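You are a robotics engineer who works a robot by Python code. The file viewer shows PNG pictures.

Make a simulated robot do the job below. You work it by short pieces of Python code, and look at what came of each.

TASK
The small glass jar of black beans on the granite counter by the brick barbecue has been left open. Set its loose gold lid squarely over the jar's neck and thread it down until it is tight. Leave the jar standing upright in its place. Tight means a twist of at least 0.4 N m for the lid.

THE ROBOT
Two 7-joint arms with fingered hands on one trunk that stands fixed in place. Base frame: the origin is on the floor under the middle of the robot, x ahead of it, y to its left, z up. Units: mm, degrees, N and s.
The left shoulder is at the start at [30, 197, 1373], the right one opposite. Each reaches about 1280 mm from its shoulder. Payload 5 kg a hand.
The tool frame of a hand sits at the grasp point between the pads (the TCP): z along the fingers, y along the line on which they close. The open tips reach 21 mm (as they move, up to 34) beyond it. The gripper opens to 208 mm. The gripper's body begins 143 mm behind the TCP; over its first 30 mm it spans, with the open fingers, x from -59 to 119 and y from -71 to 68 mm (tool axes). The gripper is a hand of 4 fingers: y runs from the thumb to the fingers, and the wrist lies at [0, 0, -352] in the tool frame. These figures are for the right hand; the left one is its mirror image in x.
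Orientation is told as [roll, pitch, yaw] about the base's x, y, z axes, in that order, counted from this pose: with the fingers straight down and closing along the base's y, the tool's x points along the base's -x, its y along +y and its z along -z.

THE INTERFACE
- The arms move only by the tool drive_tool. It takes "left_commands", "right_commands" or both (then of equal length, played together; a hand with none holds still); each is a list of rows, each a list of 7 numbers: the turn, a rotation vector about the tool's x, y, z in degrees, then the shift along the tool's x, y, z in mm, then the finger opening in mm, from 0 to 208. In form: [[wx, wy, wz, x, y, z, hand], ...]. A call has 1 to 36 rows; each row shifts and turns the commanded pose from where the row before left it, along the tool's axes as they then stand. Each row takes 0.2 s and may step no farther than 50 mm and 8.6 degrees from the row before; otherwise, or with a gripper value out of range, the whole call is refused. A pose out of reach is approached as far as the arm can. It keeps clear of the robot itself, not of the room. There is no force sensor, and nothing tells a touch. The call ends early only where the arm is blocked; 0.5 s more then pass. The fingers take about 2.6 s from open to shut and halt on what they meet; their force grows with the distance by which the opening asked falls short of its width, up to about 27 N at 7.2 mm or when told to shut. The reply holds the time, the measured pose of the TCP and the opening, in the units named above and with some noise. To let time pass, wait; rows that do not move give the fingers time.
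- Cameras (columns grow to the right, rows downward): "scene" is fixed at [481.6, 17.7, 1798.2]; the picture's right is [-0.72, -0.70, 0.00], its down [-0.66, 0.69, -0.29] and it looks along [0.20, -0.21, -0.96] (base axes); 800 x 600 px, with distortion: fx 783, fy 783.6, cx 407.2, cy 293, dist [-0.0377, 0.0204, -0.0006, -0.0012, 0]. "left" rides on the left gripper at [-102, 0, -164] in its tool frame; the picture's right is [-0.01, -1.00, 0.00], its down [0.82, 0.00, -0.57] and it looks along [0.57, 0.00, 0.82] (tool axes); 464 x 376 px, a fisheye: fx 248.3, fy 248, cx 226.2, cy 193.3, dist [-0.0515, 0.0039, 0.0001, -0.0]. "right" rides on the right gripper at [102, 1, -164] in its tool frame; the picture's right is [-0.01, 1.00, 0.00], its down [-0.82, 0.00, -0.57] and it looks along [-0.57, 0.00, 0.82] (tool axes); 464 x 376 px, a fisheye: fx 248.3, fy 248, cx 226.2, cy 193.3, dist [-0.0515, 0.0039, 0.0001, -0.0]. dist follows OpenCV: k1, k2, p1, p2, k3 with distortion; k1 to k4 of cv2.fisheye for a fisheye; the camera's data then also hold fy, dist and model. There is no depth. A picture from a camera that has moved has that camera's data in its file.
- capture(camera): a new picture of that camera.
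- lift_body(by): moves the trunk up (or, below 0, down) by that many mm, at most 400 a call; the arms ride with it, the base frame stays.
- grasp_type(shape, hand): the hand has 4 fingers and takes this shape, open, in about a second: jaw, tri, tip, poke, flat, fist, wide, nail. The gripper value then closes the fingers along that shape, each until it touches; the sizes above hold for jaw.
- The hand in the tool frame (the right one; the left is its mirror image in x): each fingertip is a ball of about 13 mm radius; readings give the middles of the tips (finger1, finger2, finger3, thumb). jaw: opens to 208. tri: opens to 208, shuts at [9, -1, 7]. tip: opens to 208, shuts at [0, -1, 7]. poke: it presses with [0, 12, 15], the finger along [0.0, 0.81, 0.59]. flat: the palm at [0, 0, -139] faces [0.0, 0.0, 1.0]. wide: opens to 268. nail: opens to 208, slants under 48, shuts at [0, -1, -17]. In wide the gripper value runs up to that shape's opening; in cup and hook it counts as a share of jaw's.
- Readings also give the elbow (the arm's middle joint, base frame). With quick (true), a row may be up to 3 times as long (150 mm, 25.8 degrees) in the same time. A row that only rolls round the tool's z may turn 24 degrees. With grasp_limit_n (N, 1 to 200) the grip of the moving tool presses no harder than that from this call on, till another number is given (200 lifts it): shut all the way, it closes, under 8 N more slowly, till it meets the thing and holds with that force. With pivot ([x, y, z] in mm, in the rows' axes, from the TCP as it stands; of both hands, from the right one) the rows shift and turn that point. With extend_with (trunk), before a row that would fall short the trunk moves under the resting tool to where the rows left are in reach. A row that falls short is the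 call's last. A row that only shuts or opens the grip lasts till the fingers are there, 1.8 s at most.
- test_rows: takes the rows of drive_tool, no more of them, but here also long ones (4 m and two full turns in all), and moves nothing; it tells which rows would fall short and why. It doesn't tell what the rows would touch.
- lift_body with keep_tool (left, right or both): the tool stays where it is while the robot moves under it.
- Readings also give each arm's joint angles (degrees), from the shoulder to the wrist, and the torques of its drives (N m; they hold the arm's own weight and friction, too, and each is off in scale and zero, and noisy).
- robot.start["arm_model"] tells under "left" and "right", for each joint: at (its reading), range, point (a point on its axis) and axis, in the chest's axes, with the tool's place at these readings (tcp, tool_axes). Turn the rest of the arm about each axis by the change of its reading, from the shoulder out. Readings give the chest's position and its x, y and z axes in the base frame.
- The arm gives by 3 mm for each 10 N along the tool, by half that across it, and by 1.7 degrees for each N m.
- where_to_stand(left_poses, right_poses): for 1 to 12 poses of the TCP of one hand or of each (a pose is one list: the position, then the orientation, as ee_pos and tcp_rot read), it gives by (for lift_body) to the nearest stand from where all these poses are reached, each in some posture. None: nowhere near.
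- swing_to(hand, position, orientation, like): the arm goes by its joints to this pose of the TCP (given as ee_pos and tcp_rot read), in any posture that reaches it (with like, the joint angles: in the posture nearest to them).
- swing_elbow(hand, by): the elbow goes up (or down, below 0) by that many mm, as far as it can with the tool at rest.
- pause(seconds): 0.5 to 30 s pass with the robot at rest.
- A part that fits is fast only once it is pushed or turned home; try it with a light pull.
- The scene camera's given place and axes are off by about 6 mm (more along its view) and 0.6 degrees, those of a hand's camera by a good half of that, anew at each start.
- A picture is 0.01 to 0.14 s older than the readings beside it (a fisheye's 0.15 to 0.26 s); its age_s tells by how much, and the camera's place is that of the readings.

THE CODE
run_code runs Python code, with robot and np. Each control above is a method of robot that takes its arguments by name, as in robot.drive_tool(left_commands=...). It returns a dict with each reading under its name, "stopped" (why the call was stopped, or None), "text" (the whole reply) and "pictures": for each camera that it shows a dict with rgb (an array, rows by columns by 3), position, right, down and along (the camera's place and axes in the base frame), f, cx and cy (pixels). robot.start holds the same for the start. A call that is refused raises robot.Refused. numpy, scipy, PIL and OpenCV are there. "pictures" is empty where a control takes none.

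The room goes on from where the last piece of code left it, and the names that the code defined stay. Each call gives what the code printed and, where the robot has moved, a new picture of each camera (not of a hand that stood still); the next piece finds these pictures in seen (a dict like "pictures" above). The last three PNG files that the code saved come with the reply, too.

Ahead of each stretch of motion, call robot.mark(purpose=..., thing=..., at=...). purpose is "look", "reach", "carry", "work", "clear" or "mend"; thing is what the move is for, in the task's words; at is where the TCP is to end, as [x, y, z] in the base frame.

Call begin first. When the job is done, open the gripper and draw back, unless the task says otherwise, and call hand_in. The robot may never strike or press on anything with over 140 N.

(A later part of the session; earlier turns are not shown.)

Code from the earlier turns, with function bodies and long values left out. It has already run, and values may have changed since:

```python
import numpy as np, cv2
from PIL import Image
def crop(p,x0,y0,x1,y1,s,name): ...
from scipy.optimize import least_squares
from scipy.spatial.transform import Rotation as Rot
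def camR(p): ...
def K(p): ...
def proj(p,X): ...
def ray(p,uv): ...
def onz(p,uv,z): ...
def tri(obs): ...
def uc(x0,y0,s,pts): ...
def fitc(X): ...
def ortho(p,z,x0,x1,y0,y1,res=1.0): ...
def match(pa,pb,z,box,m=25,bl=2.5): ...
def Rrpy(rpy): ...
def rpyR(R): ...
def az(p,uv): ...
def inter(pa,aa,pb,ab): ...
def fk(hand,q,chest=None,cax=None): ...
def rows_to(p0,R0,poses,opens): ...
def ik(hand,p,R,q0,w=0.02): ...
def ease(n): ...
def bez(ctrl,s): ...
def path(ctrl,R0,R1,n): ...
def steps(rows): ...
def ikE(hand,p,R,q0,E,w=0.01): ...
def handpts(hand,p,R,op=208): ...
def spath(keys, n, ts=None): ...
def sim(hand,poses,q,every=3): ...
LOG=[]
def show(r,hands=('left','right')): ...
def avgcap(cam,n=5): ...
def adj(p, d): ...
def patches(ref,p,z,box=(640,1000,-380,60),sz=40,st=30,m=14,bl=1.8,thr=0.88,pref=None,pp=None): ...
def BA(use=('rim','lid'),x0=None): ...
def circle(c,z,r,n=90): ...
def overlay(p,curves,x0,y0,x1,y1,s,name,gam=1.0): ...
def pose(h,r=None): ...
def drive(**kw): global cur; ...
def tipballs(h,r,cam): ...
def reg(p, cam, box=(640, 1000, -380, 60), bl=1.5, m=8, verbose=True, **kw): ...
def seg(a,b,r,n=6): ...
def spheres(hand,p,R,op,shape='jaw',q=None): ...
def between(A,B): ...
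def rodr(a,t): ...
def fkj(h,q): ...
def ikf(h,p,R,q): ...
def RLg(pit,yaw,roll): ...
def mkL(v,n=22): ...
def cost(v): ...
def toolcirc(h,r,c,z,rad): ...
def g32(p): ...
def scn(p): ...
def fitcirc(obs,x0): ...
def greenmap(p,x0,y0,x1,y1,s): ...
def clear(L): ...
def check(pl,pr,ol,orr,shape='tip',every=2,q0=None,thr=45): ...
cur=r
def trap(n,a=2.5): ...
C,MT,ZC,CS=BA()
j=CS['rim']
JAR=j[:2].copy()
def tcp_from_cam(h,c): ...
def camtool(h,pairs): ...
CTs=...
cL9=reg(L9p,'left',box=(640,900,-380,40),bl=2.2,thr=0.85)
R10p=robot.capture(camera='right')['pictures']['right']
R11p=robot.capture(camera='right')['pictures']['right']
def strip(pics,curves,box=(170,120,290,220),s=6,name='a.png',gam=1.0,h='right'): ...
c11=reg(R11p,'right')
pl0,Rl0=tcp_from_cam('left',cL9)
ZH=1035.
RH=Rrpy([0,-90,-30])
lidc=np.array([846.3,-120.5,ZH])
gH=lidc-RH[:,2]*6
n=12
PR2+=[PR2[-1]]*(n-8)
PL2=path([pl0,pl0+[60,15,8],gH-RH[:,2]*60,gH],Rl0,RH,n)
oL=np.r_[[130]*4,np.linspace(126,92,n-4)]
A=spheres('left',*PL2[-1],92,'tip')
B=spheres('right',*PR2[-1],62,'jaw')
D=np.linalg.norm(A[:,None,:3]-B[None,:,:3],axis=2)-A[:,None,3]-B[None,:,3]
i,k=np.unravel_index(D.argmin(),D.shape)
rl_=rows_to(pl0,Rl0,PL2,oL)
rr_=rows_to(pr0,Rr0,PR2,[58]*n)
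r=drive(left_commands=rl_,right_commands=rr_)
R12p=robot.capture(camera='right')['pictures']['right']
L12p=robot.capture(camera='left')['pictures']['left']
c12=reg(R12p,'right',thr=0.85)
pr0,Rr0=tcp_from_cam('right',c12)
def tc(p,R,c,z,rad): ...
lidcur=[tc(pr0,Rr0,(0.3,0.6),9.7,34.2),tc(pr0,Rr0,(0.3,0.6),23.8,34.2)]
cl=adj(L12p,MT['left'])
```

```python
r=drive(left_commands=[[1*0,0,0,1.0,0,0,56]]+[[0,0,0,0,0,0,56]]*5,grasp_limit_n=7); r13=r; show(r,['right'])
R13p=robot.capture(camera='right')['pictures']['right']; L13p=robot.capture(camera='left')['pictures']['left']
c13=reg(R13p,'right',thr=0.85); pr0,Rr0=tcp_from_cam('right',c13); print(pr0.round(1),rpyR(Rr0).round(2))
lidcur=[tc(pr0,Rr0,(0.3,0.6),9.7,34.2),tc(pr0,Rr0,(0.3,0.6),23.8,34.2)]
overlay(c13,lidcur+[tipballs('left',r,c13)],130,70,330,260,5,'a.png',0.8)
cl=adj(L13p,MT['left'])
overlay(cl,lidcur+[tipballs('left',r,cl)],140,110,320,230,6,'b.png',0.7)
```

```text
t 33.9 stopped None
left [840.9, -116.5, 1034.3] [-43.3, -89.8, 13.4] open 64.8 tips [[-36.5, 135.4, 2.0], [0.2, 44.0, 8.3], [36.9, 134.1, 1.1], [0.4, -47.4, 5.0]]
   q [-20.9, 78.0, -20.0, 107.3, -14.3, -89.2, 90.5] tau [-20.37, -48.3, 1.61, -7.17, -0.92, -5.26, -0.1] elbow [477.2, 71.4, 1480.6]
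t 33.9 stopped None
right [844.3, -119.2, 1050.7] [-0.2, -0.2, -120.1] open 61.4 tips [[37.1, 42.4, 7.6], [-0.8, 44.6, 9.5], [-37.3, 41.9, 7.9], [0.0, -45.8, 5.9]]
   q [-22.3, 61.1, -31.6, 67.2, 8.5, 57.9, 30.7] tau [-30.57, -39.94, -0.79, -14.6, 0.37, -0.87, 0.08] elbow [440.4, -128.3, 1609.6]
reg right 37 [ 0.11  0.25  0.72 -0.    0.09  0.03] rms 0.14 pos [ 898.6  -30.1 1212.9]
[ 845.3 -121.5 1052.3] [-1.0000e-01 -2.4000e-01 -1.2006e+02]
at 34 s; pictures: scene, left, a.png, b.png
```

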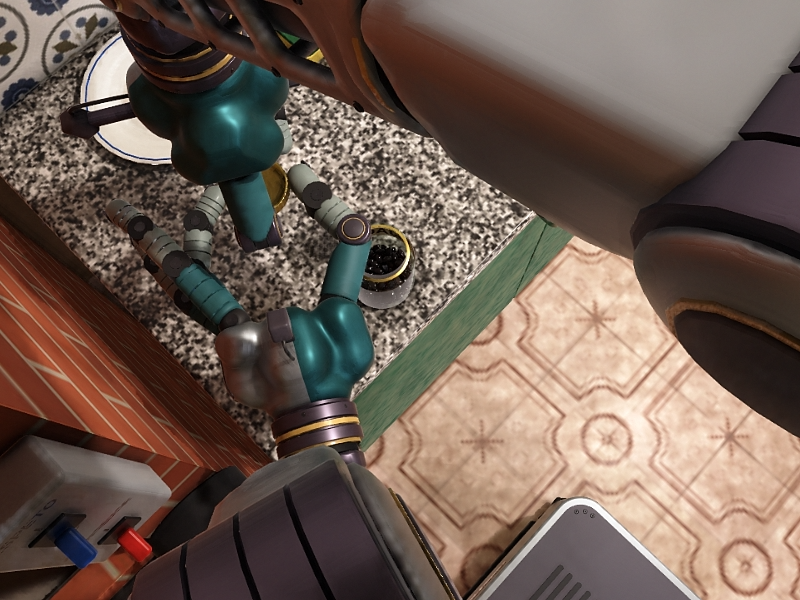

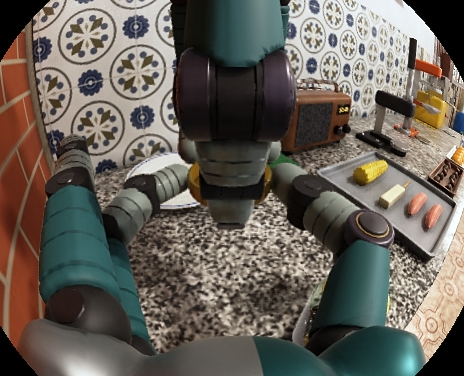

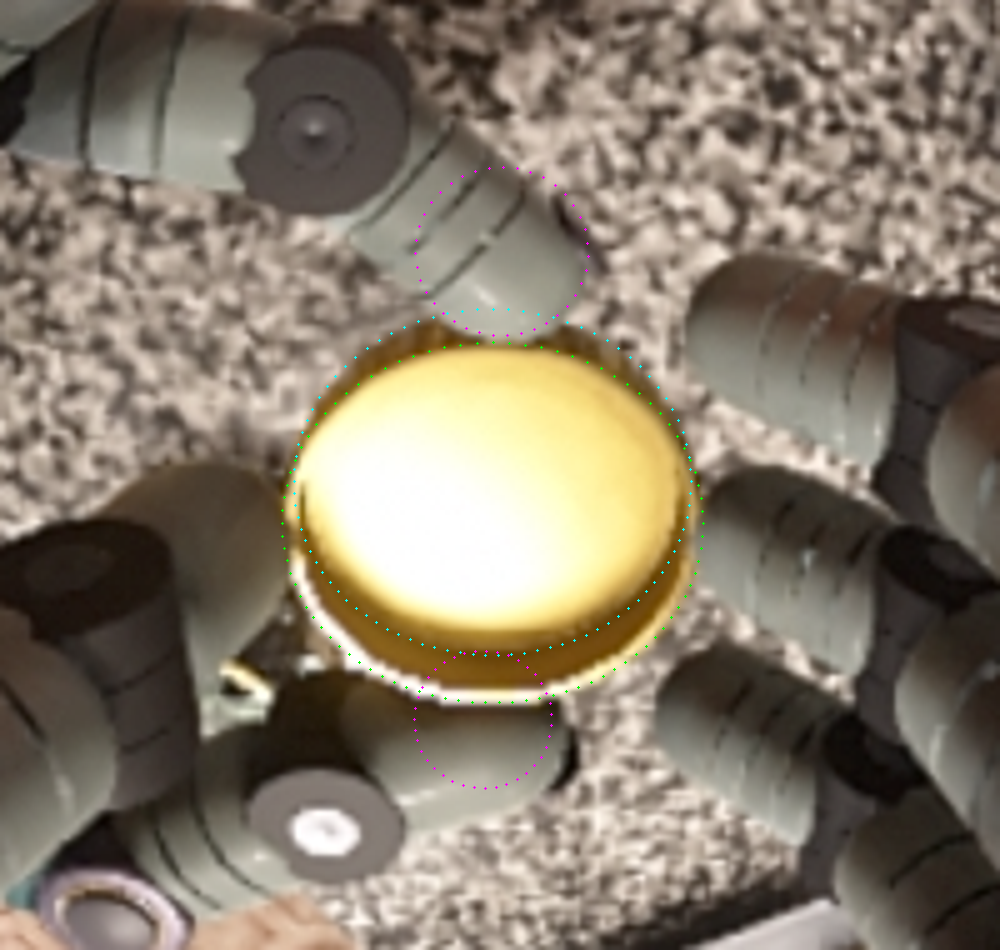

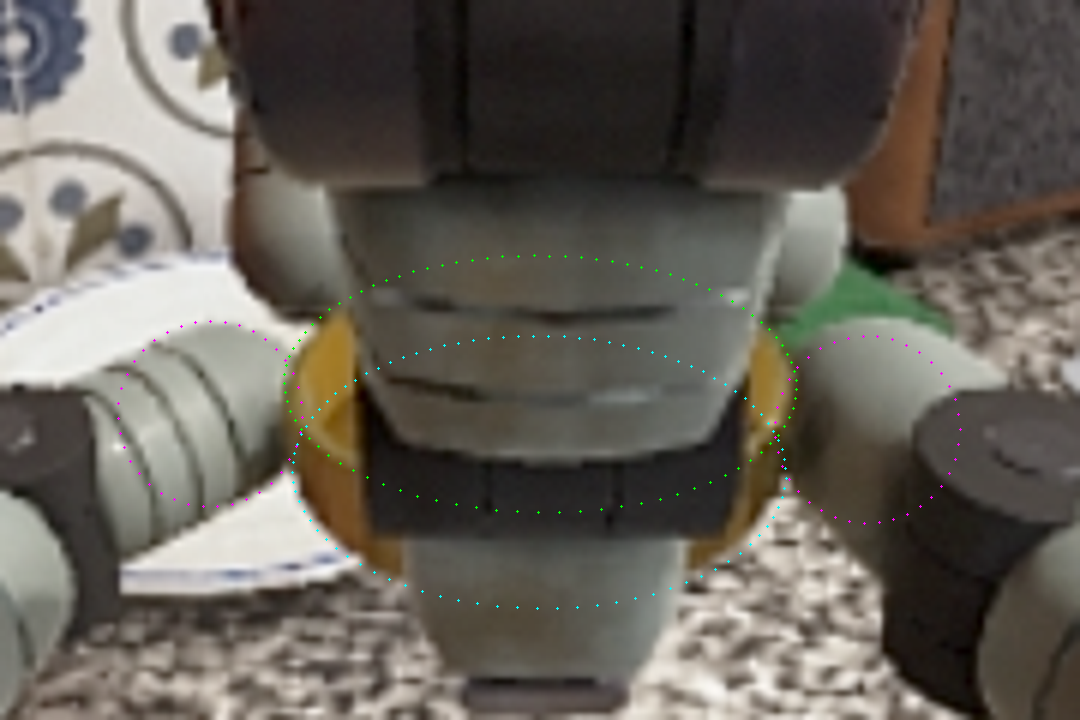

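```python
pl0,Rl0=pose('left'); pr0,Rr0=pose('right')
def Rz(a): return Rot.from_rotvec([0,0,a],degrees=True).as_matrix()
RF=RH@Rz(180); gF=np.r_[JAR,1075]-RH[:,2]*6
for park,psi1 in (((790,-350,1230),-10),((780,-380,1200),-10),((820,-330,1240),-20)):
    n=17; s=np.r_[0,np.clip(trap(n-1,3),0,1)]; psi=-120.1+(psi1+120.1)*np.r_[0,0,0,trap(n-3,2)]
    PR3=list(zip(bez([pr0,pr0+[0,0,110],pr0+[10,-40,190],park],s),[Rrpy([0,0,a]) for a in psi]))
    up=np.array([825,-124,1092.]); PL3=[(pl0,Rl0)]*9+path([pl0,pl0+[0,0,35],up],Rl0,RH,n-9)
    print('park',park); qq=check(PL3,PR3,[64]*n,[88]*n,every=2 if park[0]==790 else 50)
    q0=qq[0]; q1,_=ikf('left',gF,RF,q0-[0,0,0,0,0,0,180]); q1,_=ikf('left',gF,RF,q1)
    SR=spheres('right',*PR3[-1],88,'jaw',qq[1]); print('q1',q1.round(1))
    for t in np.linspace(0,1,11):
        q=q0+(q1-q0)*t; a,A,pts,_=fkj('left',q); SL=spheres('left',a,A,64,'tip',q)
        if park[0]==790: print('   ',a.round(),{k:int(v) for k,v in clear(SL).items() if v<50},int(between(SL,SR)))
        else: print(int(between(SL,SR)),end=' ')
    print()
```

```text
park (790, -350, 1230)
1 L [ 841. -116. 1034.] [-20  79 -20 106 -14 -88  91] elb [ 482.   71. 1475.] {'bbq': 43, 'crankhub': 20, 'jar': 23} | R [ 844. -119. 1059.] 30 {} btw 26
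3 L [ 841. -116. 1034.] [-20  79 -20 106 -14 -88  91] elb [ 482.   71. 1475.] {'bbq': 43, 'crankhub': 20, 'jar': 23} | R [ 845. -122. 1096.] 27 {} btw 44
5 L [ 841. -116. 1034.] [-20  79 -20 106 -14 -88  91] elb [ 482.   71. 1475.] {'bbq': 43, 'crankhub': 20, 'jar': 23} | R [ 845. -132. 1136.] 11 {} btw 65
7 L [ 841. -116. 1034.] [-20  79 -20 106 -14 -88  91] elb [ 482.   71. 1475.] {'bbq': 43, 'crankhub': 20, 'jar': 23} | R [ 843. -150. 1171.] -4 {} btw 96
9 L [ 841. -117. 1039.] [-21  78 -20 106 -14 -88  91] elb [ 481.   71. 1480.] {'bbq': 43, 'crankhub': 21, 'jar': 28} | R [ 838. -179. 1199.] -21 {} btw 126
11 L [ 839. -117. 1056.] [-21  76 -20 108 -14 -88  91] elb [ 476.   72. 1497.] {'bbq': 44, 'crankhub': 30} | R [ 829. -221. 1218.] -39 {} btw 124
13 L [ 834. -120. 1075.] [-22  74 -20 110 -14 -88  91] elb [ 471.   72. 1515.] {} | R [ 813. -277. 1229.] -58 {} btw 120
15 L [ 827. -123. 1089.] [-23  73 -20 112 -14 -88  90] elb [ 466.   71. 1529.] {} | R [ 794. -337. 1231.] -78 {} btw 141
16 L [ 825. -124. 1092.] [-23  72 -20 112 -14 -88  90] elb [ 465.   71. 1532.] {} | R [ 790. -350. 1230.] -82 {} btw 149
q1 [-27.5  76.  -14.  122.3  -6.7 -99.2 -95.9]
    [ 825. -124. 1092.] {} 149
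    [ 814. -130. 1090.] {} 157
    [ 803. -136. 1088.] {'jar': 35} 168
    [ 792. -141. 1086.] {'jar': 18} 162
    [ 781. -147. 1084.] {'jar': 6} 106
    [ 770. -151. 1082.] {'jar': 6} 60
    [ 759. -156. 1080.] {'jar': 18} 35
    [ 748. -160. 1079.] {'jar': 31} 44
    [ 737. -164. 1077.] {'jar': 43} 50
    [ 726. -168. 1076.] {} 89
    [ 715. -172. 1075.] {} 138

park (780, -380, 1200)
16 L [ 825. -124. 1092.] [-23  72 -20 112 -14 -88  90] elb [ 465.   71. 1532.] {} | R [ 780. -380. 1200.] -84 {} btw 154
q1 [-27.5  76.  -14.  122.3  -6.7 -99.2 -95.9]
154 159 167 177 131 77 48 45 52 69 109 
park (820, -330, 1240)
16 L [ 825. -124. 1092.] [-23  72 -20 112 -14 -88  90] elb [ 465.   71. 1532.] {} | R [ 820. -330. 1240.] -73 {} btw 137
q1 [-27.5  76.  -14.  122.3  -6.7 -99.2 -95.9]
137 149 163 137 87 56 57 63 89 133 165
at 34 s; pictures: none, as the robot has not moved
```

```python
park=(810,-350,1255); psi1=-12
n=17; s=np.r_[0,np.clip(trap(n-1,3),0,1)]; psi=-120.1+(psi1+120.1)*np.r_[0,0,0,trap(n-3,2)]
PR3=list(zip(bez([pr0,pr0+[0,0,110],pr0+[5,-40,200],park],s),[Rrpy([0,0,a]) for a in psi]))
up=np.array([830,-122,1112.]); PL3=[(pl0,Rl0)]*8+path([pl0,pl0+[0,0,45],up],Rl0,RH,n-8)
qq=check(PL3,PR3,[64]*n,[88]*n,every=4)
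rl_=rows_to(pl0,Rl0,PL3,[56]*n); rr_=rows_to(pr0,Rr0,PR3,[86]*n)
rr_[0]=[0,0,0,0,0,0,86]; rr_[1:]=rows_to(pr0,Rr0,PR3[1:],[86]*(n-1))
rl_=[[0,0,0,0,0,0,56]]*2+rl_; rr_=[[0,0,0,0,0,0,86]]*2+rr_
t=robot.test_rows(left_commands=rl_,right_commands=rr_)['text']; print(steps(rl_),steps(rr_),t.split('\n')[0])
if t.startswith('every') and steps(rr_)[0]<=8.6:
    robot.mark(purpose='mend',thing='gold lid: right hand lets go and makes room for the turn-over',at=list(park))
    r=drive(left_commands=rl_,right_commands=rr_); r14=r
    L14p=robot.capture(camera='left')['pictures']['left']
    def lidL(c=(0,-0.7,6.5)):
        a=np.linspace(0,2*np.pi,70); return [np.c_[np.full(70,c[0]+dx),c[1]+34.2*np.cos(a),c[2]+34.2*np.sin(a)] for dx in(-7.1,7.1)]
    q=dict(CTs['left']); q['rgb']=L14p['rgb']; overlay(q,lidL(),160,130,300,230,8,'a.png',0.8)
```

```text
3 L [ 841. -116. 1034.] [-20  79 -20 106 -14 -88  91] elb [ 482.   71. 1475.] {'bbq': 43, 'crankhub': 20, 'jar': 23} | R [ 844. -122. 1096.] 27 {} btw 45
7 L [ 841. -116. 1034.] [-20  79 -20 106 -14 -88  91] elb [ 482.   71. 1475.] {'bbq': 43, 'crankhub': 20, 'jar': 23} | R [ 843. -150. 1176.] -3 {} btw 101
11 L [ 839. -118. 1070.] [-22  75 -20 109 -15 -87  91] elb [ 473.   73. 1510.] {'bbq': 44, 'crankhub': 39} | R [ 834. -221. 1232.] -38 {} btw 124
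15 L [ 831. -121. 1108.] [-24  71 -20 113 -14 -87  91] elb [ 461.   75. 1546.] {} | R [ 813. -337. 1255.] -76 {} btw 143
16 L [ 830. -122. 1112.] [-24  70 -20 113 -14 -87  91] elb [ 459.   75. 1550.] {} | R [ 810. -350. 1255.] -81 {} btw 151
(np.float64(0.0), np.float64(11.6)) (np.float64(8.3), np.float64(35.2)) every row is in reach
t 39.8 stopped None
left [826.8, -122.9, 1111.7] [128.0, -89.6, -157.9] open 64.5 tips [[-37.1, 135.8, 2.3], [0.2, 44.0, 8.3], [37.6, 124.2, 5.7], [0.3, -47.3, 4.7]]
   q [-24.3, 69.5, -20.0, 114.8, -13.8, -87.7, 89.8] tau [-17.01, -48.22, 0.43, -7.96, -0.23, -5.33, -0.12] elbow [455.8, 77.1, 1555.3]
right [809.2, -350.3, 1255.9] [0.1, -0.1, -12.1] open 84.8 tips [[36.5, 55.1, 7.7], [-0.2, 56.2, 8.7], [-36.8, 54.8, 7.8], [-0.7, -58.2, 5.7]]
   q [-1.5, 39.5, -11.0, 64.8, -13.4, 73.9, -81.5] tau [-25.69, -35.84, 7.04, -14.06, 0.11, 0.19, 0.07] elbow [367.2, -314.2, 1696.0]
at 40 s; pictures: scene, right, left, a.png
```

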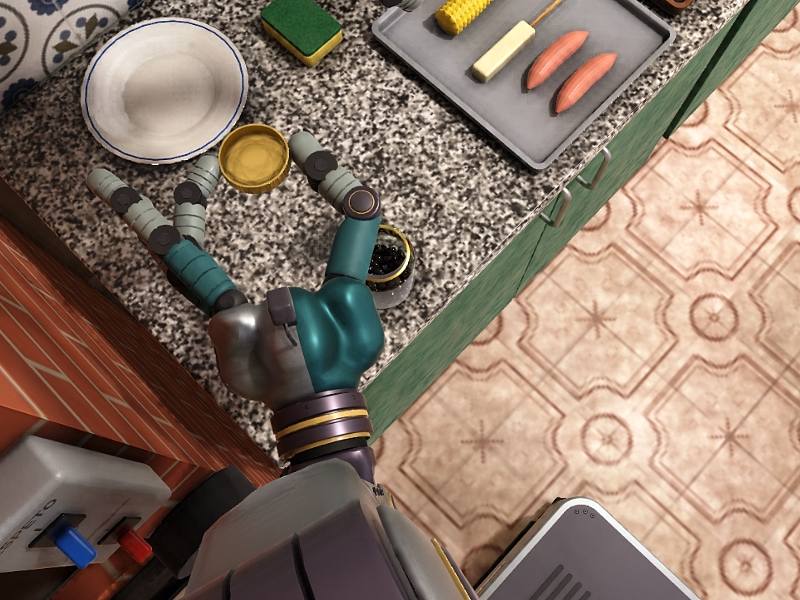

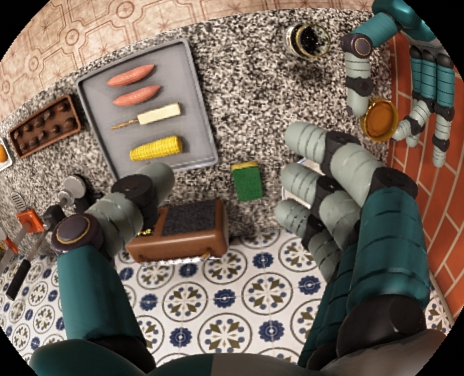

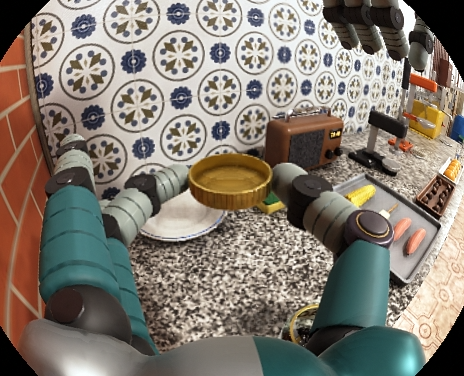

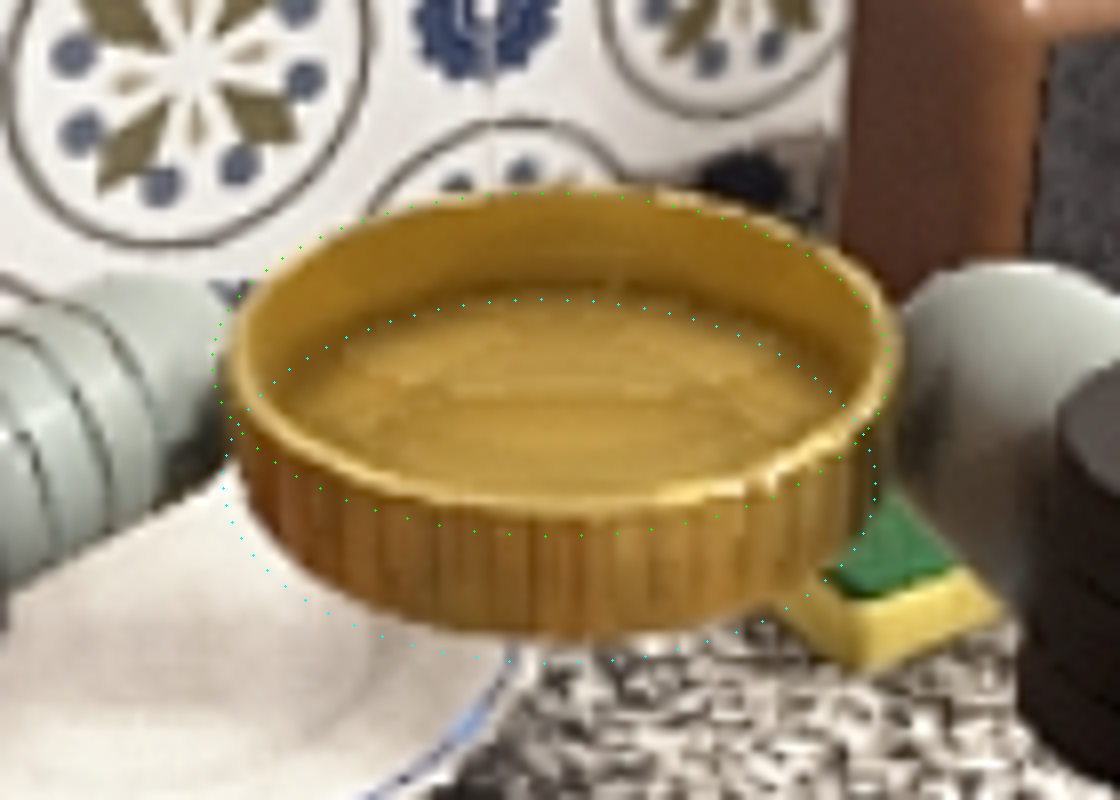

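```python
S14=robot.capture(camera='scene')['pictures']['scene']; R14p=robot.capture(camera='right')['pictures']['right']
cL14=reg(L14p,'left',box=(860,1000,-380,40),bl=2.2,thr=0.85); pl14,Rl14=tcp_from_cam('left',cL14); print(pl14.round(1),Rot.from_matrix(RH.T@Rl14).as_rotvec(degrees=True).round(2),Rot.from_matrix(RH.T@pose('left')[1]).as_rotvec(degrees=True).round(2))
cR14=reg(R14p,'right',bl=2.2,thr=0.85)
crop(S14,210,115,300,205,10,'a.png'); crop(R14p,345,85,415,155,12,'b.png'); crop(L14p,180,145,285,220,11,'c.png')
```

```text
reg left 41 [ 0.39 -0.79  0.68  0.12  0.06  0.08] rms 0.13 pos [ 685.   -38.2 1218. ]
[ 829.9 -123.2 1111.7] [-0.02 -0.3   0.32] [-0.1  -0.25  0.32]
reg right 78 [-0.01  0.13  0.24 -0.12  0.03 -0.1 ] rms 0.14 pos [ 706.1 -329.6 1416.9]
at 40 s; pictures: a.png, b.png, c.png
```

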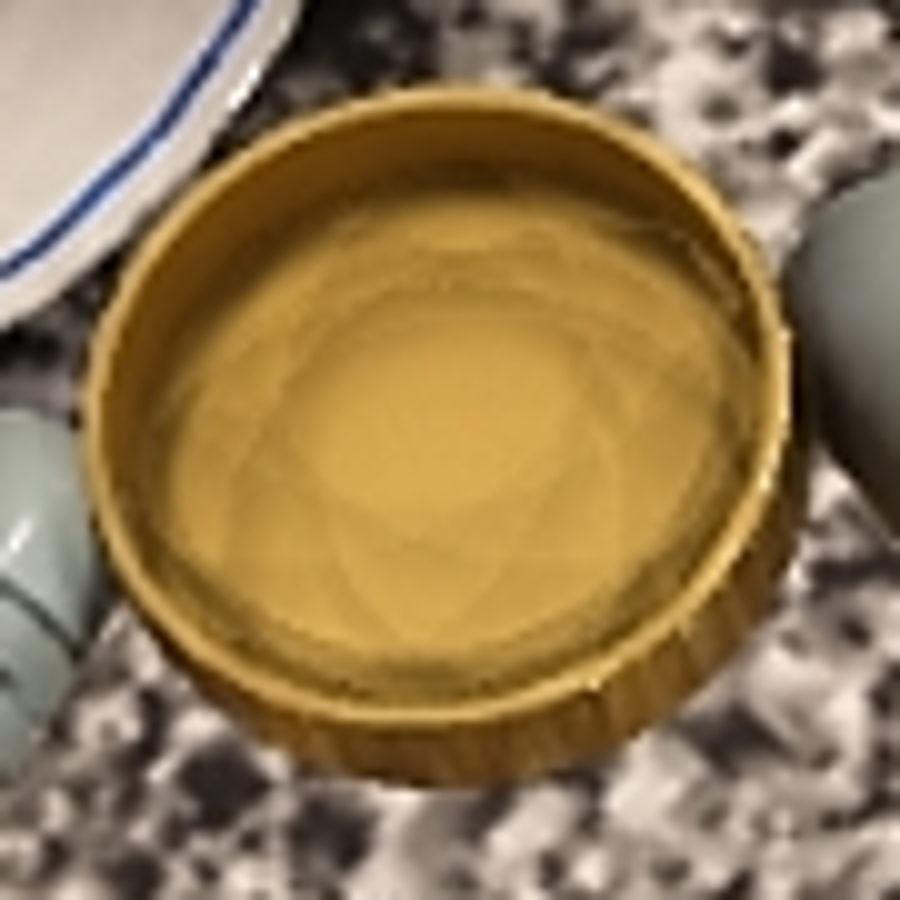

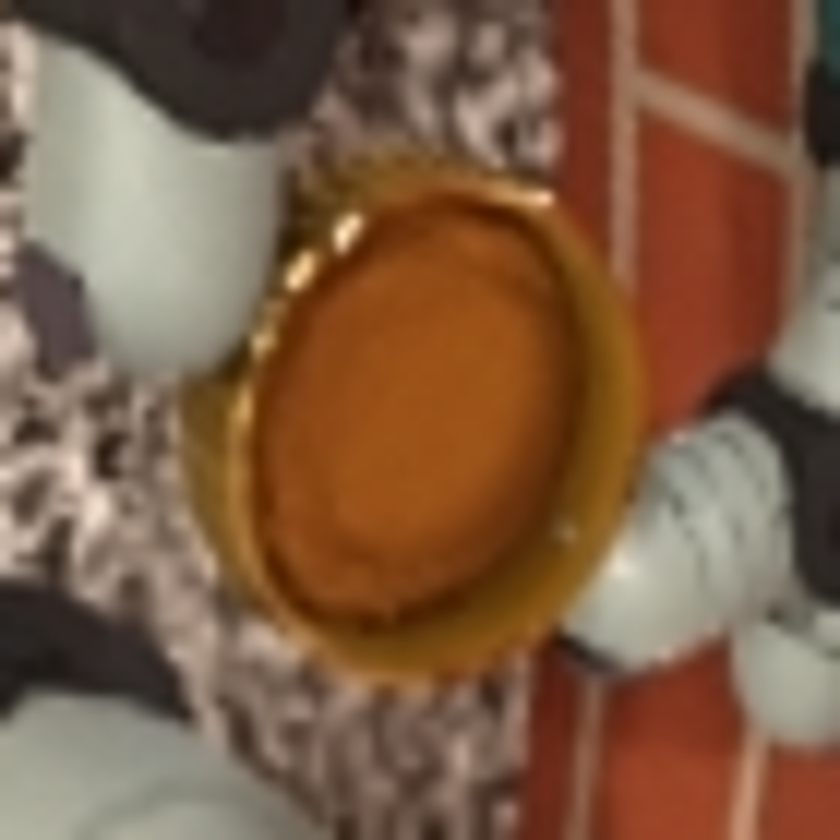

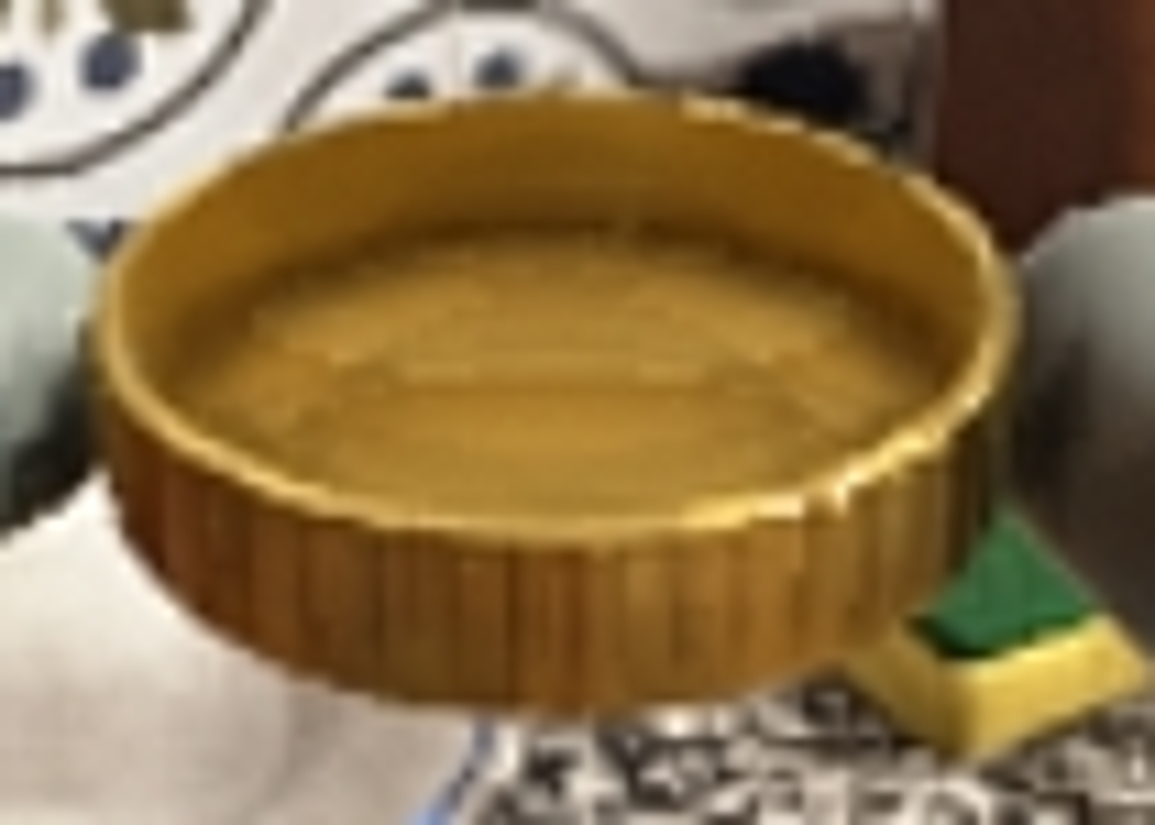

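```python
eS=uc(210,115,10,[(460,82),(580,100),(690,170),(765,275),(795,390),(770,510),(690,622),(580,697),(430,730),(290,712),(175,645),(102,530),(82,410),(115,285),(200,180),(320,108)])
eL=uc(180,145,11,[(97,320),(130,240),(220,172),(350,120),(520,93),(680,92),(820,125),(940,195),(1012,290),(995,385),(920,465),(780,522),(600,547),(420,537),(260,495),(145,420)])
bL=uc(180,145,11,[(125,580),(200,635),(300,682),(430,706),(570,715),(700,703),(810,670)])
eR=uc(345,85,12,[(550,195),(610,270),(645,380),(632,490),(565,610),(490,668),(400,690),(310,660),(250,580),(230,450),(255,330),(330,225),(440,175)])
def lidcurves(x):  # in left tool frame: centre(3), tilt about y, tilt about z, radius, height ; axis = +x (toward lid top)
    R=Rot.from_rotvec([0,x[3],x[4]],degrees=True).as_matrix(); a=np.linspace(0,2*np.pi,400)
    return [x[:3]+np.c_[np.full(400,dx),x[5]*np.cos(a),x[5]*np.sin(a)]@R.T for dx in(-x[6]/2,x[6]/2)]
def dist2curve(uv,cv):
    a=cv[:-1];d=cv[1:]-a; t=np.clip(((uv[:,None]-a)*d).sum(2)/((d*d).sum(1)+1e-12),0,1); e=uv[:,None]-(a+t[...,None]*d); n=np.linalg.norm(e,axis=2); k=n.argmin(1); i=np.arange(len(uv))
    return n[i,k]*np.sign(e[i,k,0]*d[k,1]-e[i,k,1]*d[k,0])
def f(x):
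    o,b=[pl14+c@Rl14.T for c in lidcurves(x)]
    return np.r_[dist2curve(eS,proj(C['S'],o)),dist2curve(eL,proj(cL14,o)),dist2curve(bL,proj(cL14,b)),dist2curve(eR,proj(cR14,o))]
s_=least_squares(f,[0,-2,8,0,0,34.2,14.2]); XL=s_.x; print(XL.round(2),np.sqrt(np.mean(s_.fun**2)).round(2),(0.3*np.sqrt(np.diag(np.linalg.inv(s_.jac.T@s_.jac)))).round(2))
Rt=Rot.from_rotvec([0,XL[3],XL[4]],degrees=True).as_matrix()
RF=RH@Rz(180)@Rt.T; print('lid axis after flip',(RF@Rt)[:,0].round(3),'tool z',RF[:,2].round(3))
gF=np.r_[JAR,1100]-RF@XL[:3]
q0=np.array(cur['left_joint angles']); a0,A0,_,_=fkj('left',q0); off=pl14-a0; print('model offset',off.round(1))
q1,_=ikf('left',gF-off,RF,q0+[-4,3,5,8,7,-10,-186]); q1,_=ikf('left',gF-off,RF,q1); print(q1.round(1),fkj('left',q1)[2][3].round())
SR=spheres('right',*pose('right'),86,'jaw',np.array(cur['right_joint angles']))
for t in np.linspace(0,1,11):
    q=q0+(q1-q0)*t; a,A,pts,_=fkj('left',q); SL=spheres('left',a+off,A,80,'tip',q)
    print('   ',(a+off).round(),{k:int(v) for k,v in clear(SL).items() if v<50},int(between(SL,SR)))
print(rpyR(RF),np.abs(Rrpy(rpyR(RF))-RF).max())
```

```text
[-2.38 -2.19  5.11  0.78 -1.35 33.89 13.44] 0.45 [0.12 0.07 0.13 0.19 0.21 0.07 0.15]
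lid axis after flip [ 0. -0.  1.] tool z [ 0.866 -0.5   -0.014]
model offset [ 8.2 -1.3 -7.8]
[-29.6  71.3 -14.1 126.4  -5.5 -97.5 -97.1] [ 440.   27. 1556.]
    [ 830. -123. 1112.] {} 147
    [ 819. -130. 1110.] {} 158
    [ 807. -136. 1109.] {} 171
    [ 796. -142. 1108.] {'jar': 33} 159
    [ 784. -147. 1107.] {'jar': 21} 103
    [ 773. -153. 1106.] {'jar': 20} 62
    [ 761. -157. 1105.] {'jar': 31} 47
    [ 750. -162. 1104.] {'jar': 49} 55
    [ 738. -166. 1103.] {} 69
    [ 726. -170. 1103.] {} 109
    [ 714. -174. 1102.] {} 153
[-59.88602582  88.4413045   90.11397418] 3.5735303605122226e-16
at 40 s; pictures: none, as the robot has not moved
```

```python
robot.mark(purpose='mend',thing='gold lid: turn it top-up over the jar',at=gF.round(1).tolist())
r=robot.swing_to(hand='left',position=[float(x) for x in gF],orientation=[float(x) for x in rpyR(RF)],like=[float(x) for x in q1]); cur=r; LOG.append(r); show(r); r15=r
L15p=robot.capture(camera='left')['pictures']['left']
q=dict(CTs['left']); q['rgb']=L15p['rgb']; overlay(q,[c[::6] for c in lidcurves(XL)],160,130,300,230,8,'a.png',0.8)
print(Rot.from_matrix(RF.T@pose('left')[1]).as_rotvec(degrees=True).round(2),gF)
```

```text
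Traceback (most recent call last):
  File "code44", line 3, in <module>
    r=robot.swing_to(hand='left',position=[float(x) for x in gF],orientation=[float(x) for x in rpyR(RF)],like=[float(x) for x in q1]); cur=r; LOG.append(r); show(r); r15=r
Refused: it found no way there; nothing moved
at 40 s; pictures: scene
```

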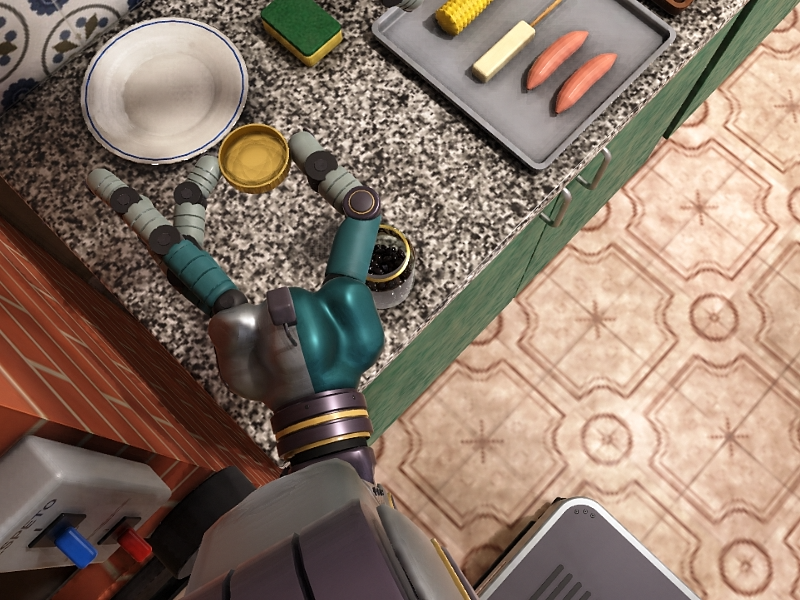

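```python
print(robot.where_to_stand(left_poses=[[float(x) for x in np.r_[gF,rpyR(RF)]]])['text'])
n=24; s=np.clip(trap(n,2.5),0,1)
dR=Rot.from_matrix((Rl14@Rz(180)).T@RF).as_rotvec()
PLf=[(pl14+(gF-pl14)*t,Rl14@Rz(180*t)@Rot.from_rotvec(dR*t).as_matrix()) for t in s]
rows=rows_to(pl14,Rl14,PLf,[56]*n); print(steps(rows),robot.test_rows(left_commands=rows)['text'])
qq=check(PLf,[pose('right')]*n,[80]*n,[86]*n,every=2)
print(robot.test_rows(left_commands=[[0,0,20,0,0,0,56]]*9)['text'])
```

```text
by: 0.0
(np.float64(8.1), np.float64(5.7)) every row is in reach
left fingertips at the last pose, as now bent (base frame): [[647.0, -292.0, 1064.0], [698.0, -216.0, 1103.0], [657.0, -286.0, 1138.0], [741.0, -135.0, 1105.0]]
1 L [ 824. -126. 1111.] [-27  72 -23 114 -12 -88  83] elb [ 453.   52. 1548.] {} | R [ 809. -350. 1256.] -81 {} btw 152
3 L [ 813. -130. 1110.] [-32  74 -27 115  -9 -90  71] elb [ 439.   14. 1545.] {} | R [ 809. -350. 1256.] -81 {} btw 164
5 L [ 803. -135. 1110.] [-37  76 -31 116  -5 -92  60] elb [ 422.  -25. 1539.] {} | R [ 809. -350. 1256.] -81 {} btw 151
7 L [ 793. -140. 1109.] [-42  79 -35 117  -1 -93  49] elb [ 402.  -63. 1529.] {'jar': 30} | R [ 809. -350. 1256.] -81 {} btw 110
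9 L [ 783. -144. 1108.] [-46  82 -39 118   3 -94  38] elb [ 378. -101. 1516.] {'jar': 21} | R [ 809. -350. 1256.] -81 {} btw 71
11 L [ 772. -149. 1107.] [-51  86 -42 119   7 -94  27] elb [ 351. -137. 1499.] {'jar': 23} | R [ 809. -350. 1256.] -81 {} btw 35
13 L [ 762. -153. 1106.] [-56  90 -46 120  11 -93  17] elb [ 321. -171. 1479.] {'jar': 33} | R [ 809. -350. 1256.] -81 {} btw 2
15 L [ 752. -158. 1105.] [-61  94 -49 121  15 -92   6] elb [ 287. -201. 1454.] {} | R [ 809. -350. 1256.] -81 {} btw -20
17 L [ 741. -162. 1105.] [-66  98 -51 122  19 -90  -4] elb [ 251. -226. 1427.] {} | R [ 809. -350. 1256.] -81 {} btw -37
19 L [ 731. -167. 1104.] [-71 103 -53 123  22 -88 -14] elb [ 212. -247. 1397.] {} | R [ 809. -350. 1256.] -81 {} btw -47
21 L [ 721. -171. 1103.] [-76 107 -55 124  26 -85 -25] elb [ 172. -262. 1364.] {} | R [ 809. -350. 1256.] -81 {} btw -55
23 L [ 714. -174. 1102.] [-79 110 -56 125  28 -83 -31] elb [ 148. -268. 1343.] {} | R [ 809. -350. 1256.] -81 {} btw -58
every row is in reach
left fingertips at the last pose, as now bent (base frame): [[763.0, -242.0, 1075.0], [813.0, -165.0, 1113.0], [772.0, -234.0, 1149.0], [857.0, -84.0, 1113.0]]
at 40 s; pictures: scene
```

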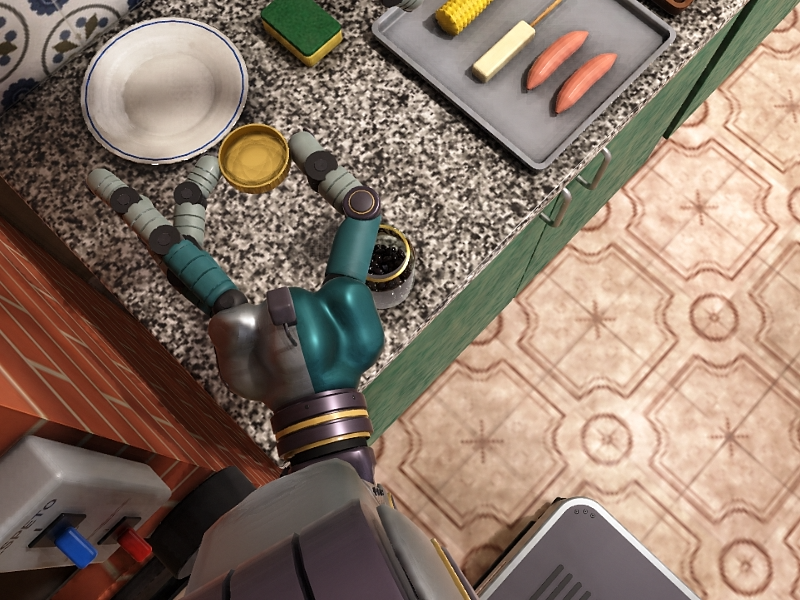

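```python
PLf=[(p_+[0,0,12*np.sin(np.pi*t)],R_) for (p_,R_),t in zip(PLf,s)]
rows=rows_to(pl14,Rl14,PLf,[56]*n); t=robot.test_rows(left_commands=rows)['text']; print(steps(rows),t.split('\n')[0])
if t.startswith('every'):
    r=drive(left_commands=rows); r15=r; show(r,['right'])
    L15p=robot.capture(camera='left')['pictures']['left']
    q=dict(CTs['left']); q['rgb']=L15p['rgb']; overlay(q,[c[::6] for c in lidcurves(XL)],160,130,300,230,8,'a.png',0.8)
    print(Rot.from_matrix(RF.T@pose('left')[1]).as_rotvec(degrees=True).round(2),gF)
```

```text
(np.float64(8.1), np.float64(6.0)) every row is in reach
t 46.0 stopped None
left [714.2, -173.8, 1104.5] [-46.9, 89.1, 103.1] open 64.0 tips [[-37.1, 135.8, 2.3], [0.0, 43.6, 8.0], [37.6, 124.2, 5.7], [0.3, -47.3, 4.7]]
   q [-58.2, 85.9, -39.2, 126.2, 13.4, -95.4, -62.5] tau [-13.72, -42.9, -12.79, -1.82, 2.34, -4.65, 0.47] elbow [306.8, -173.9, 1511.6]
t 46.0 stopped None
right [809.7, -349.9, 1256.1] [0.1, -0.1, -12.1] open 84.8 tips [[36.5, 55.1, 7.7], [-0.2, 56.2, 8.7], [-36.8, 54.8, 7.8], [-0.7, -58.2, 5.7]]
   q [-1.8, 39.7, -11.4, 64.6, -13.1, 74.0, -81.5] tau [-25.52, -36.55, 7.96, -14.54, 0.24, 0.03, -0.09] elbow [367.1, -312.6, 1691.6]
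[-0.    0.17 -0.69] [ 714.43307002 -174.07062108 1102.39566722]
at 46 s; pictures: scene, left, a.png
```

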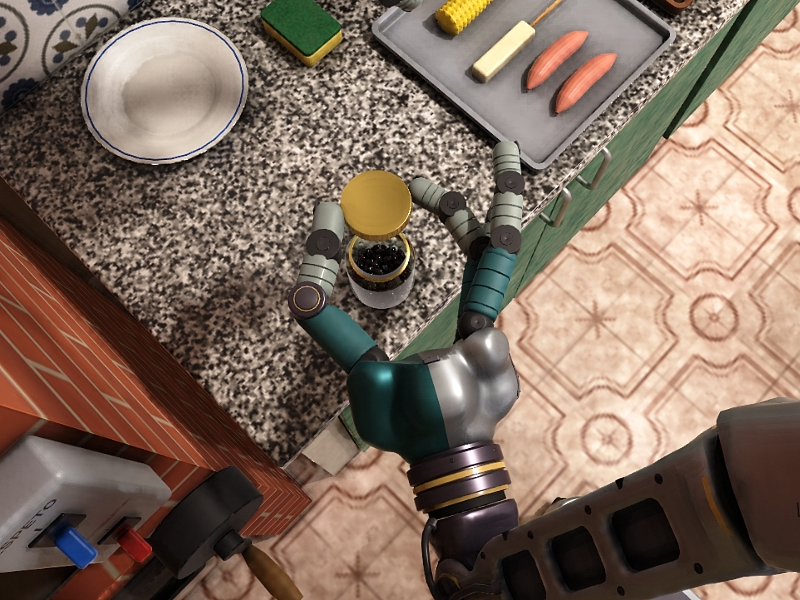

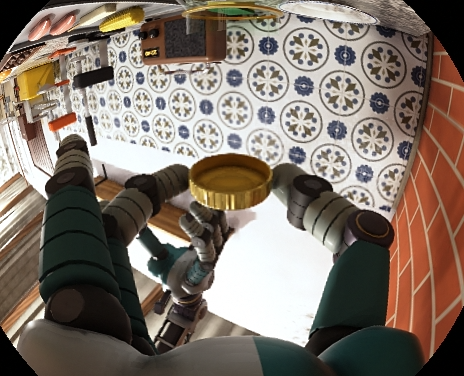

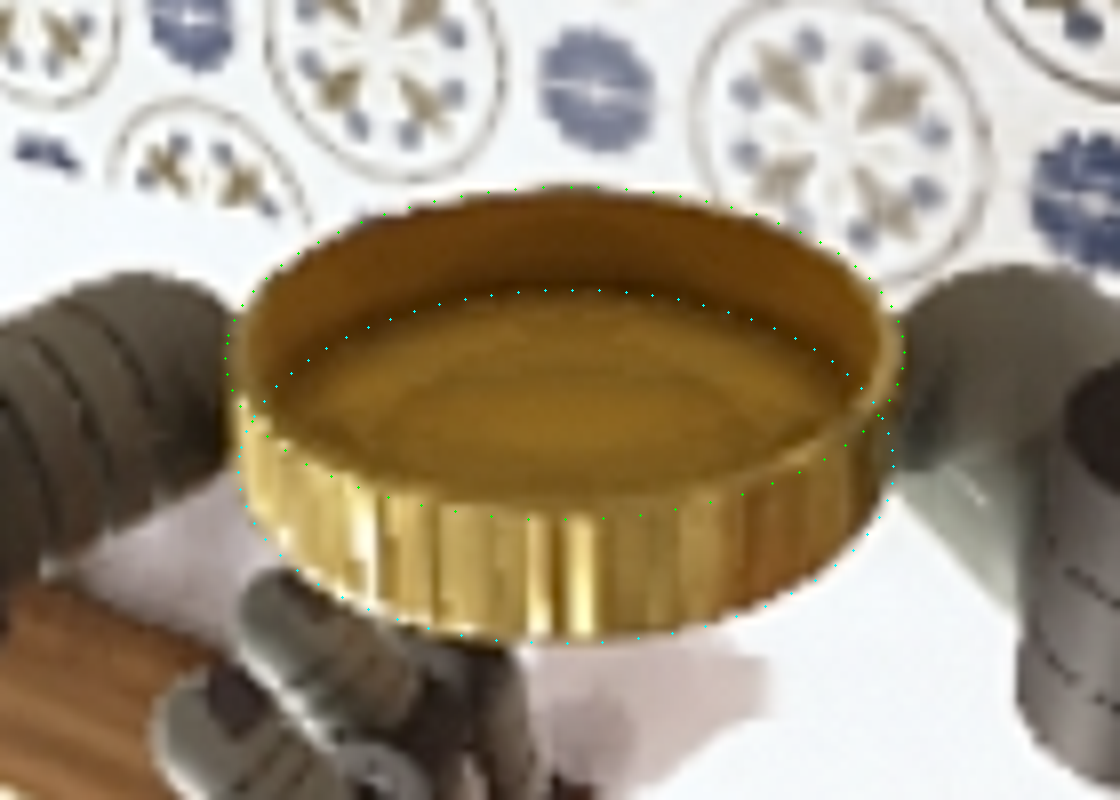

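```python
pl0,Rl0=pose('left'); pr0,Rr0=pose('right')
RHold=Rrpy([0,-85,-30])@Rz(180-3); gHold=np.r_[JAR,940]-RHold[:,2]*6
def simall(ql):
    qr=np.array(cur['right_joint angles']); n=15
    PL=path([pl0,gHold],Rl0,RHold,n); PR=path([pr0,np.r_[JAR,1200],np.r_[JAR,992]],Rr0,Rrpy([0,0,100]),n)
    q=check(PL,PR,[76]*n,[90]*n,q0=(ql,qr),every=5)
    n=18; PR=[(np.r_[JAR,990],Rrpy([0,0,100-20*(k+1)])) for k in range(n)]
    ql,qr=q
    for b,B in PR:
        qr,ptr=ikf('right',b,B,qr); A=spheres('left',*PL[-1],76,'tip',ql); Bs=spheres('right',b,B,66,'jaw',qr)
        print(int(qr[6]),ptr[3].round(),int(between(A[-20:],Bs[-20:])),int(between(A[:-20],Bs[:-20])),end=' | ')
    print()
ql=np.array(cur['left_joint angles']); simall(ql)
a0,A0,_,_=fkj('left',ql); q2,e=ikE('left',a0,A0,ql,np.array([425,0,1560.])); print(q2.round(),fkj('left',q2)[2][3].round(),fkj('left',ql)[2][3].round()); simall(q2)
```

```text
4 L [ 714. -173. 1058.] [-55  90 -37 122  14 -95 -62] elb [ 323. -172. 1468.] {} | R [ 766. -264. 1212.] -102 {} btw 22
9 L [ 715. -172.  987.] [-52  96 -35 116  15 -95 -62] elb [ 340. -168. 1414.] {'jar': -2} | R [ 727. -189. 1098.] -136 {} btw 51
14 L [ 715. -172.  941.] [-50 100 -34 112  15 -94 -62] elb [ 348. -162. 1378.] {'counter': 14, 'jar': -2} | R [ 720. -175.  992.] -160 {'jar': 4} btw 9
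-142 [ 416. -303. 1639.] 50 7 | -126 [ 416. -286. 1645.] 47 14 | -109 [ 415. -269. 1651.] 45 12 | -93 [ 415. -251. 1655.] 42 11 | -77 [ 414. -232. 1659.] 39 14 | -61 [ 414. -213. 1661.] 36 10 | -46 [ 413. -193. 1662.] 33 9 | -31 [ 413. -172. 1662.] 29 10 | -15 [ 412. -151. 1661.] 24 14 | 0 [ 411. -129. 1657.] 18 22 | 14 [ 410. -108. 1653.] 12 30 | 30 [ 409.  -86. 1646.] 6 18 | 46 [ 408.  -64. 1638.] 0 11 | 62 [ 407.  -42. 1627.] -6 8 | 79 [ 406.  -22. 1615.] -13 7 | 96 [ 404.   -3. 1602.] -21 9 | 113 [ 403.   15. 1588.] -30 10 | 131 [ 402.   30. 1574.] -38 8 | 
[-34.  73. -18. 126.  -3. -98. -92.] [ 4.270e+02 -1.000e+00  1.557e+03] [ 305. -172. 1509.]
4 L [ 714. -173. 1058.] [-32  78 -17 122  -4 -98 -91] elb [ 442.   -7. 1512.] {} | R [ 766. -264. 1212.] -102 {} btw 116
9 L [ 715. -172.  987.] [-29  85 -17 116  -4 -98 -90] elb [ 456.  -10. 1452.] {'jar': -2} | R [ 727. -189. 1098.] -136 {} btw 68
14 L [ 715. -172.  941.] [-27  89 -17 112  -4 -97 -89] elb [ 461.  -10. 1412.] {'counter': 14, 'jar': -2} | R [ 720. -175.  992.] -160 {'jar': 4} btw 9
-142 [ 416. -303. 1639.] 126 7 | -126 [ 416. -286. 1645.] 120 14 | -109 [ 415. -269. 1651.] 114 12 | -93 [ 415. -251. 1655.] 108 11 | -77 [ 414. -232. 1659.] 102 14 | -61 [ 414. -213. 1661.] 95 10 | -46 [ 413. -193. 1662.] 88 9 | -31 [ 413. -172. 1662.] 79 10 | -15 [ 412. -151. 1661.] 70 14 | 0 [ 411. -129. 1657.] 60 22 | 14 [ 410. -108. 1653.] 50 30 | 30 [ 409.  -86. 1646.] 39 18 | 46 [ 408.  -64. 1638.] 28 11 | 62 [ 407.  -42. 1627.] 16 8 | 79 [ 406.  -22. 1615.] 2 7 | 96 [ 404.   -3. 1602.] -10 9 | 113 [ 403.   15. 1588.] -22 10 | 131 [ 402.   30. 1574.] -34 8 |
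at 46 s; pictures: none, as the robot has not moved
```

```python
S15=robot.capture(camera='scene')['pictures']['scene']; R15p=robot.capture(camera='right')['pictures']['right']
cR15=reg(R15p,'right',bl=2.2,thr=0.85)
pl0,Rl0=pose('left'); cur_l=[pl0+c@Rl0.T for c in lidcurves(XL)]; print((pl0+Rl0@XL[:3]).round(1),(Rl0@Rt)[:,0].round(4))
ring=circle(j,j[2],j[3])
overlay(scn(S15),[cur_l[1][::6],cur_l[0][::6],ring],325,155,435,295,8,'a.png',0.9)
overlay(cR15,[cur_l[1][::8],cur_l[0][::8],ring],270,5,380,95,10,'b.png',0.9)
```

```text
reg right 92 [ 0.17 -0.07  0.48 -0.11 -0.03 -0.06] rms 0.14 pos [ 706.6 -328.9 1416.9]
[ 719.7 -174.4 1102.1] [0.0035 0.0119 0.9999]
at 46 s; pictures: a.png, b.png
```

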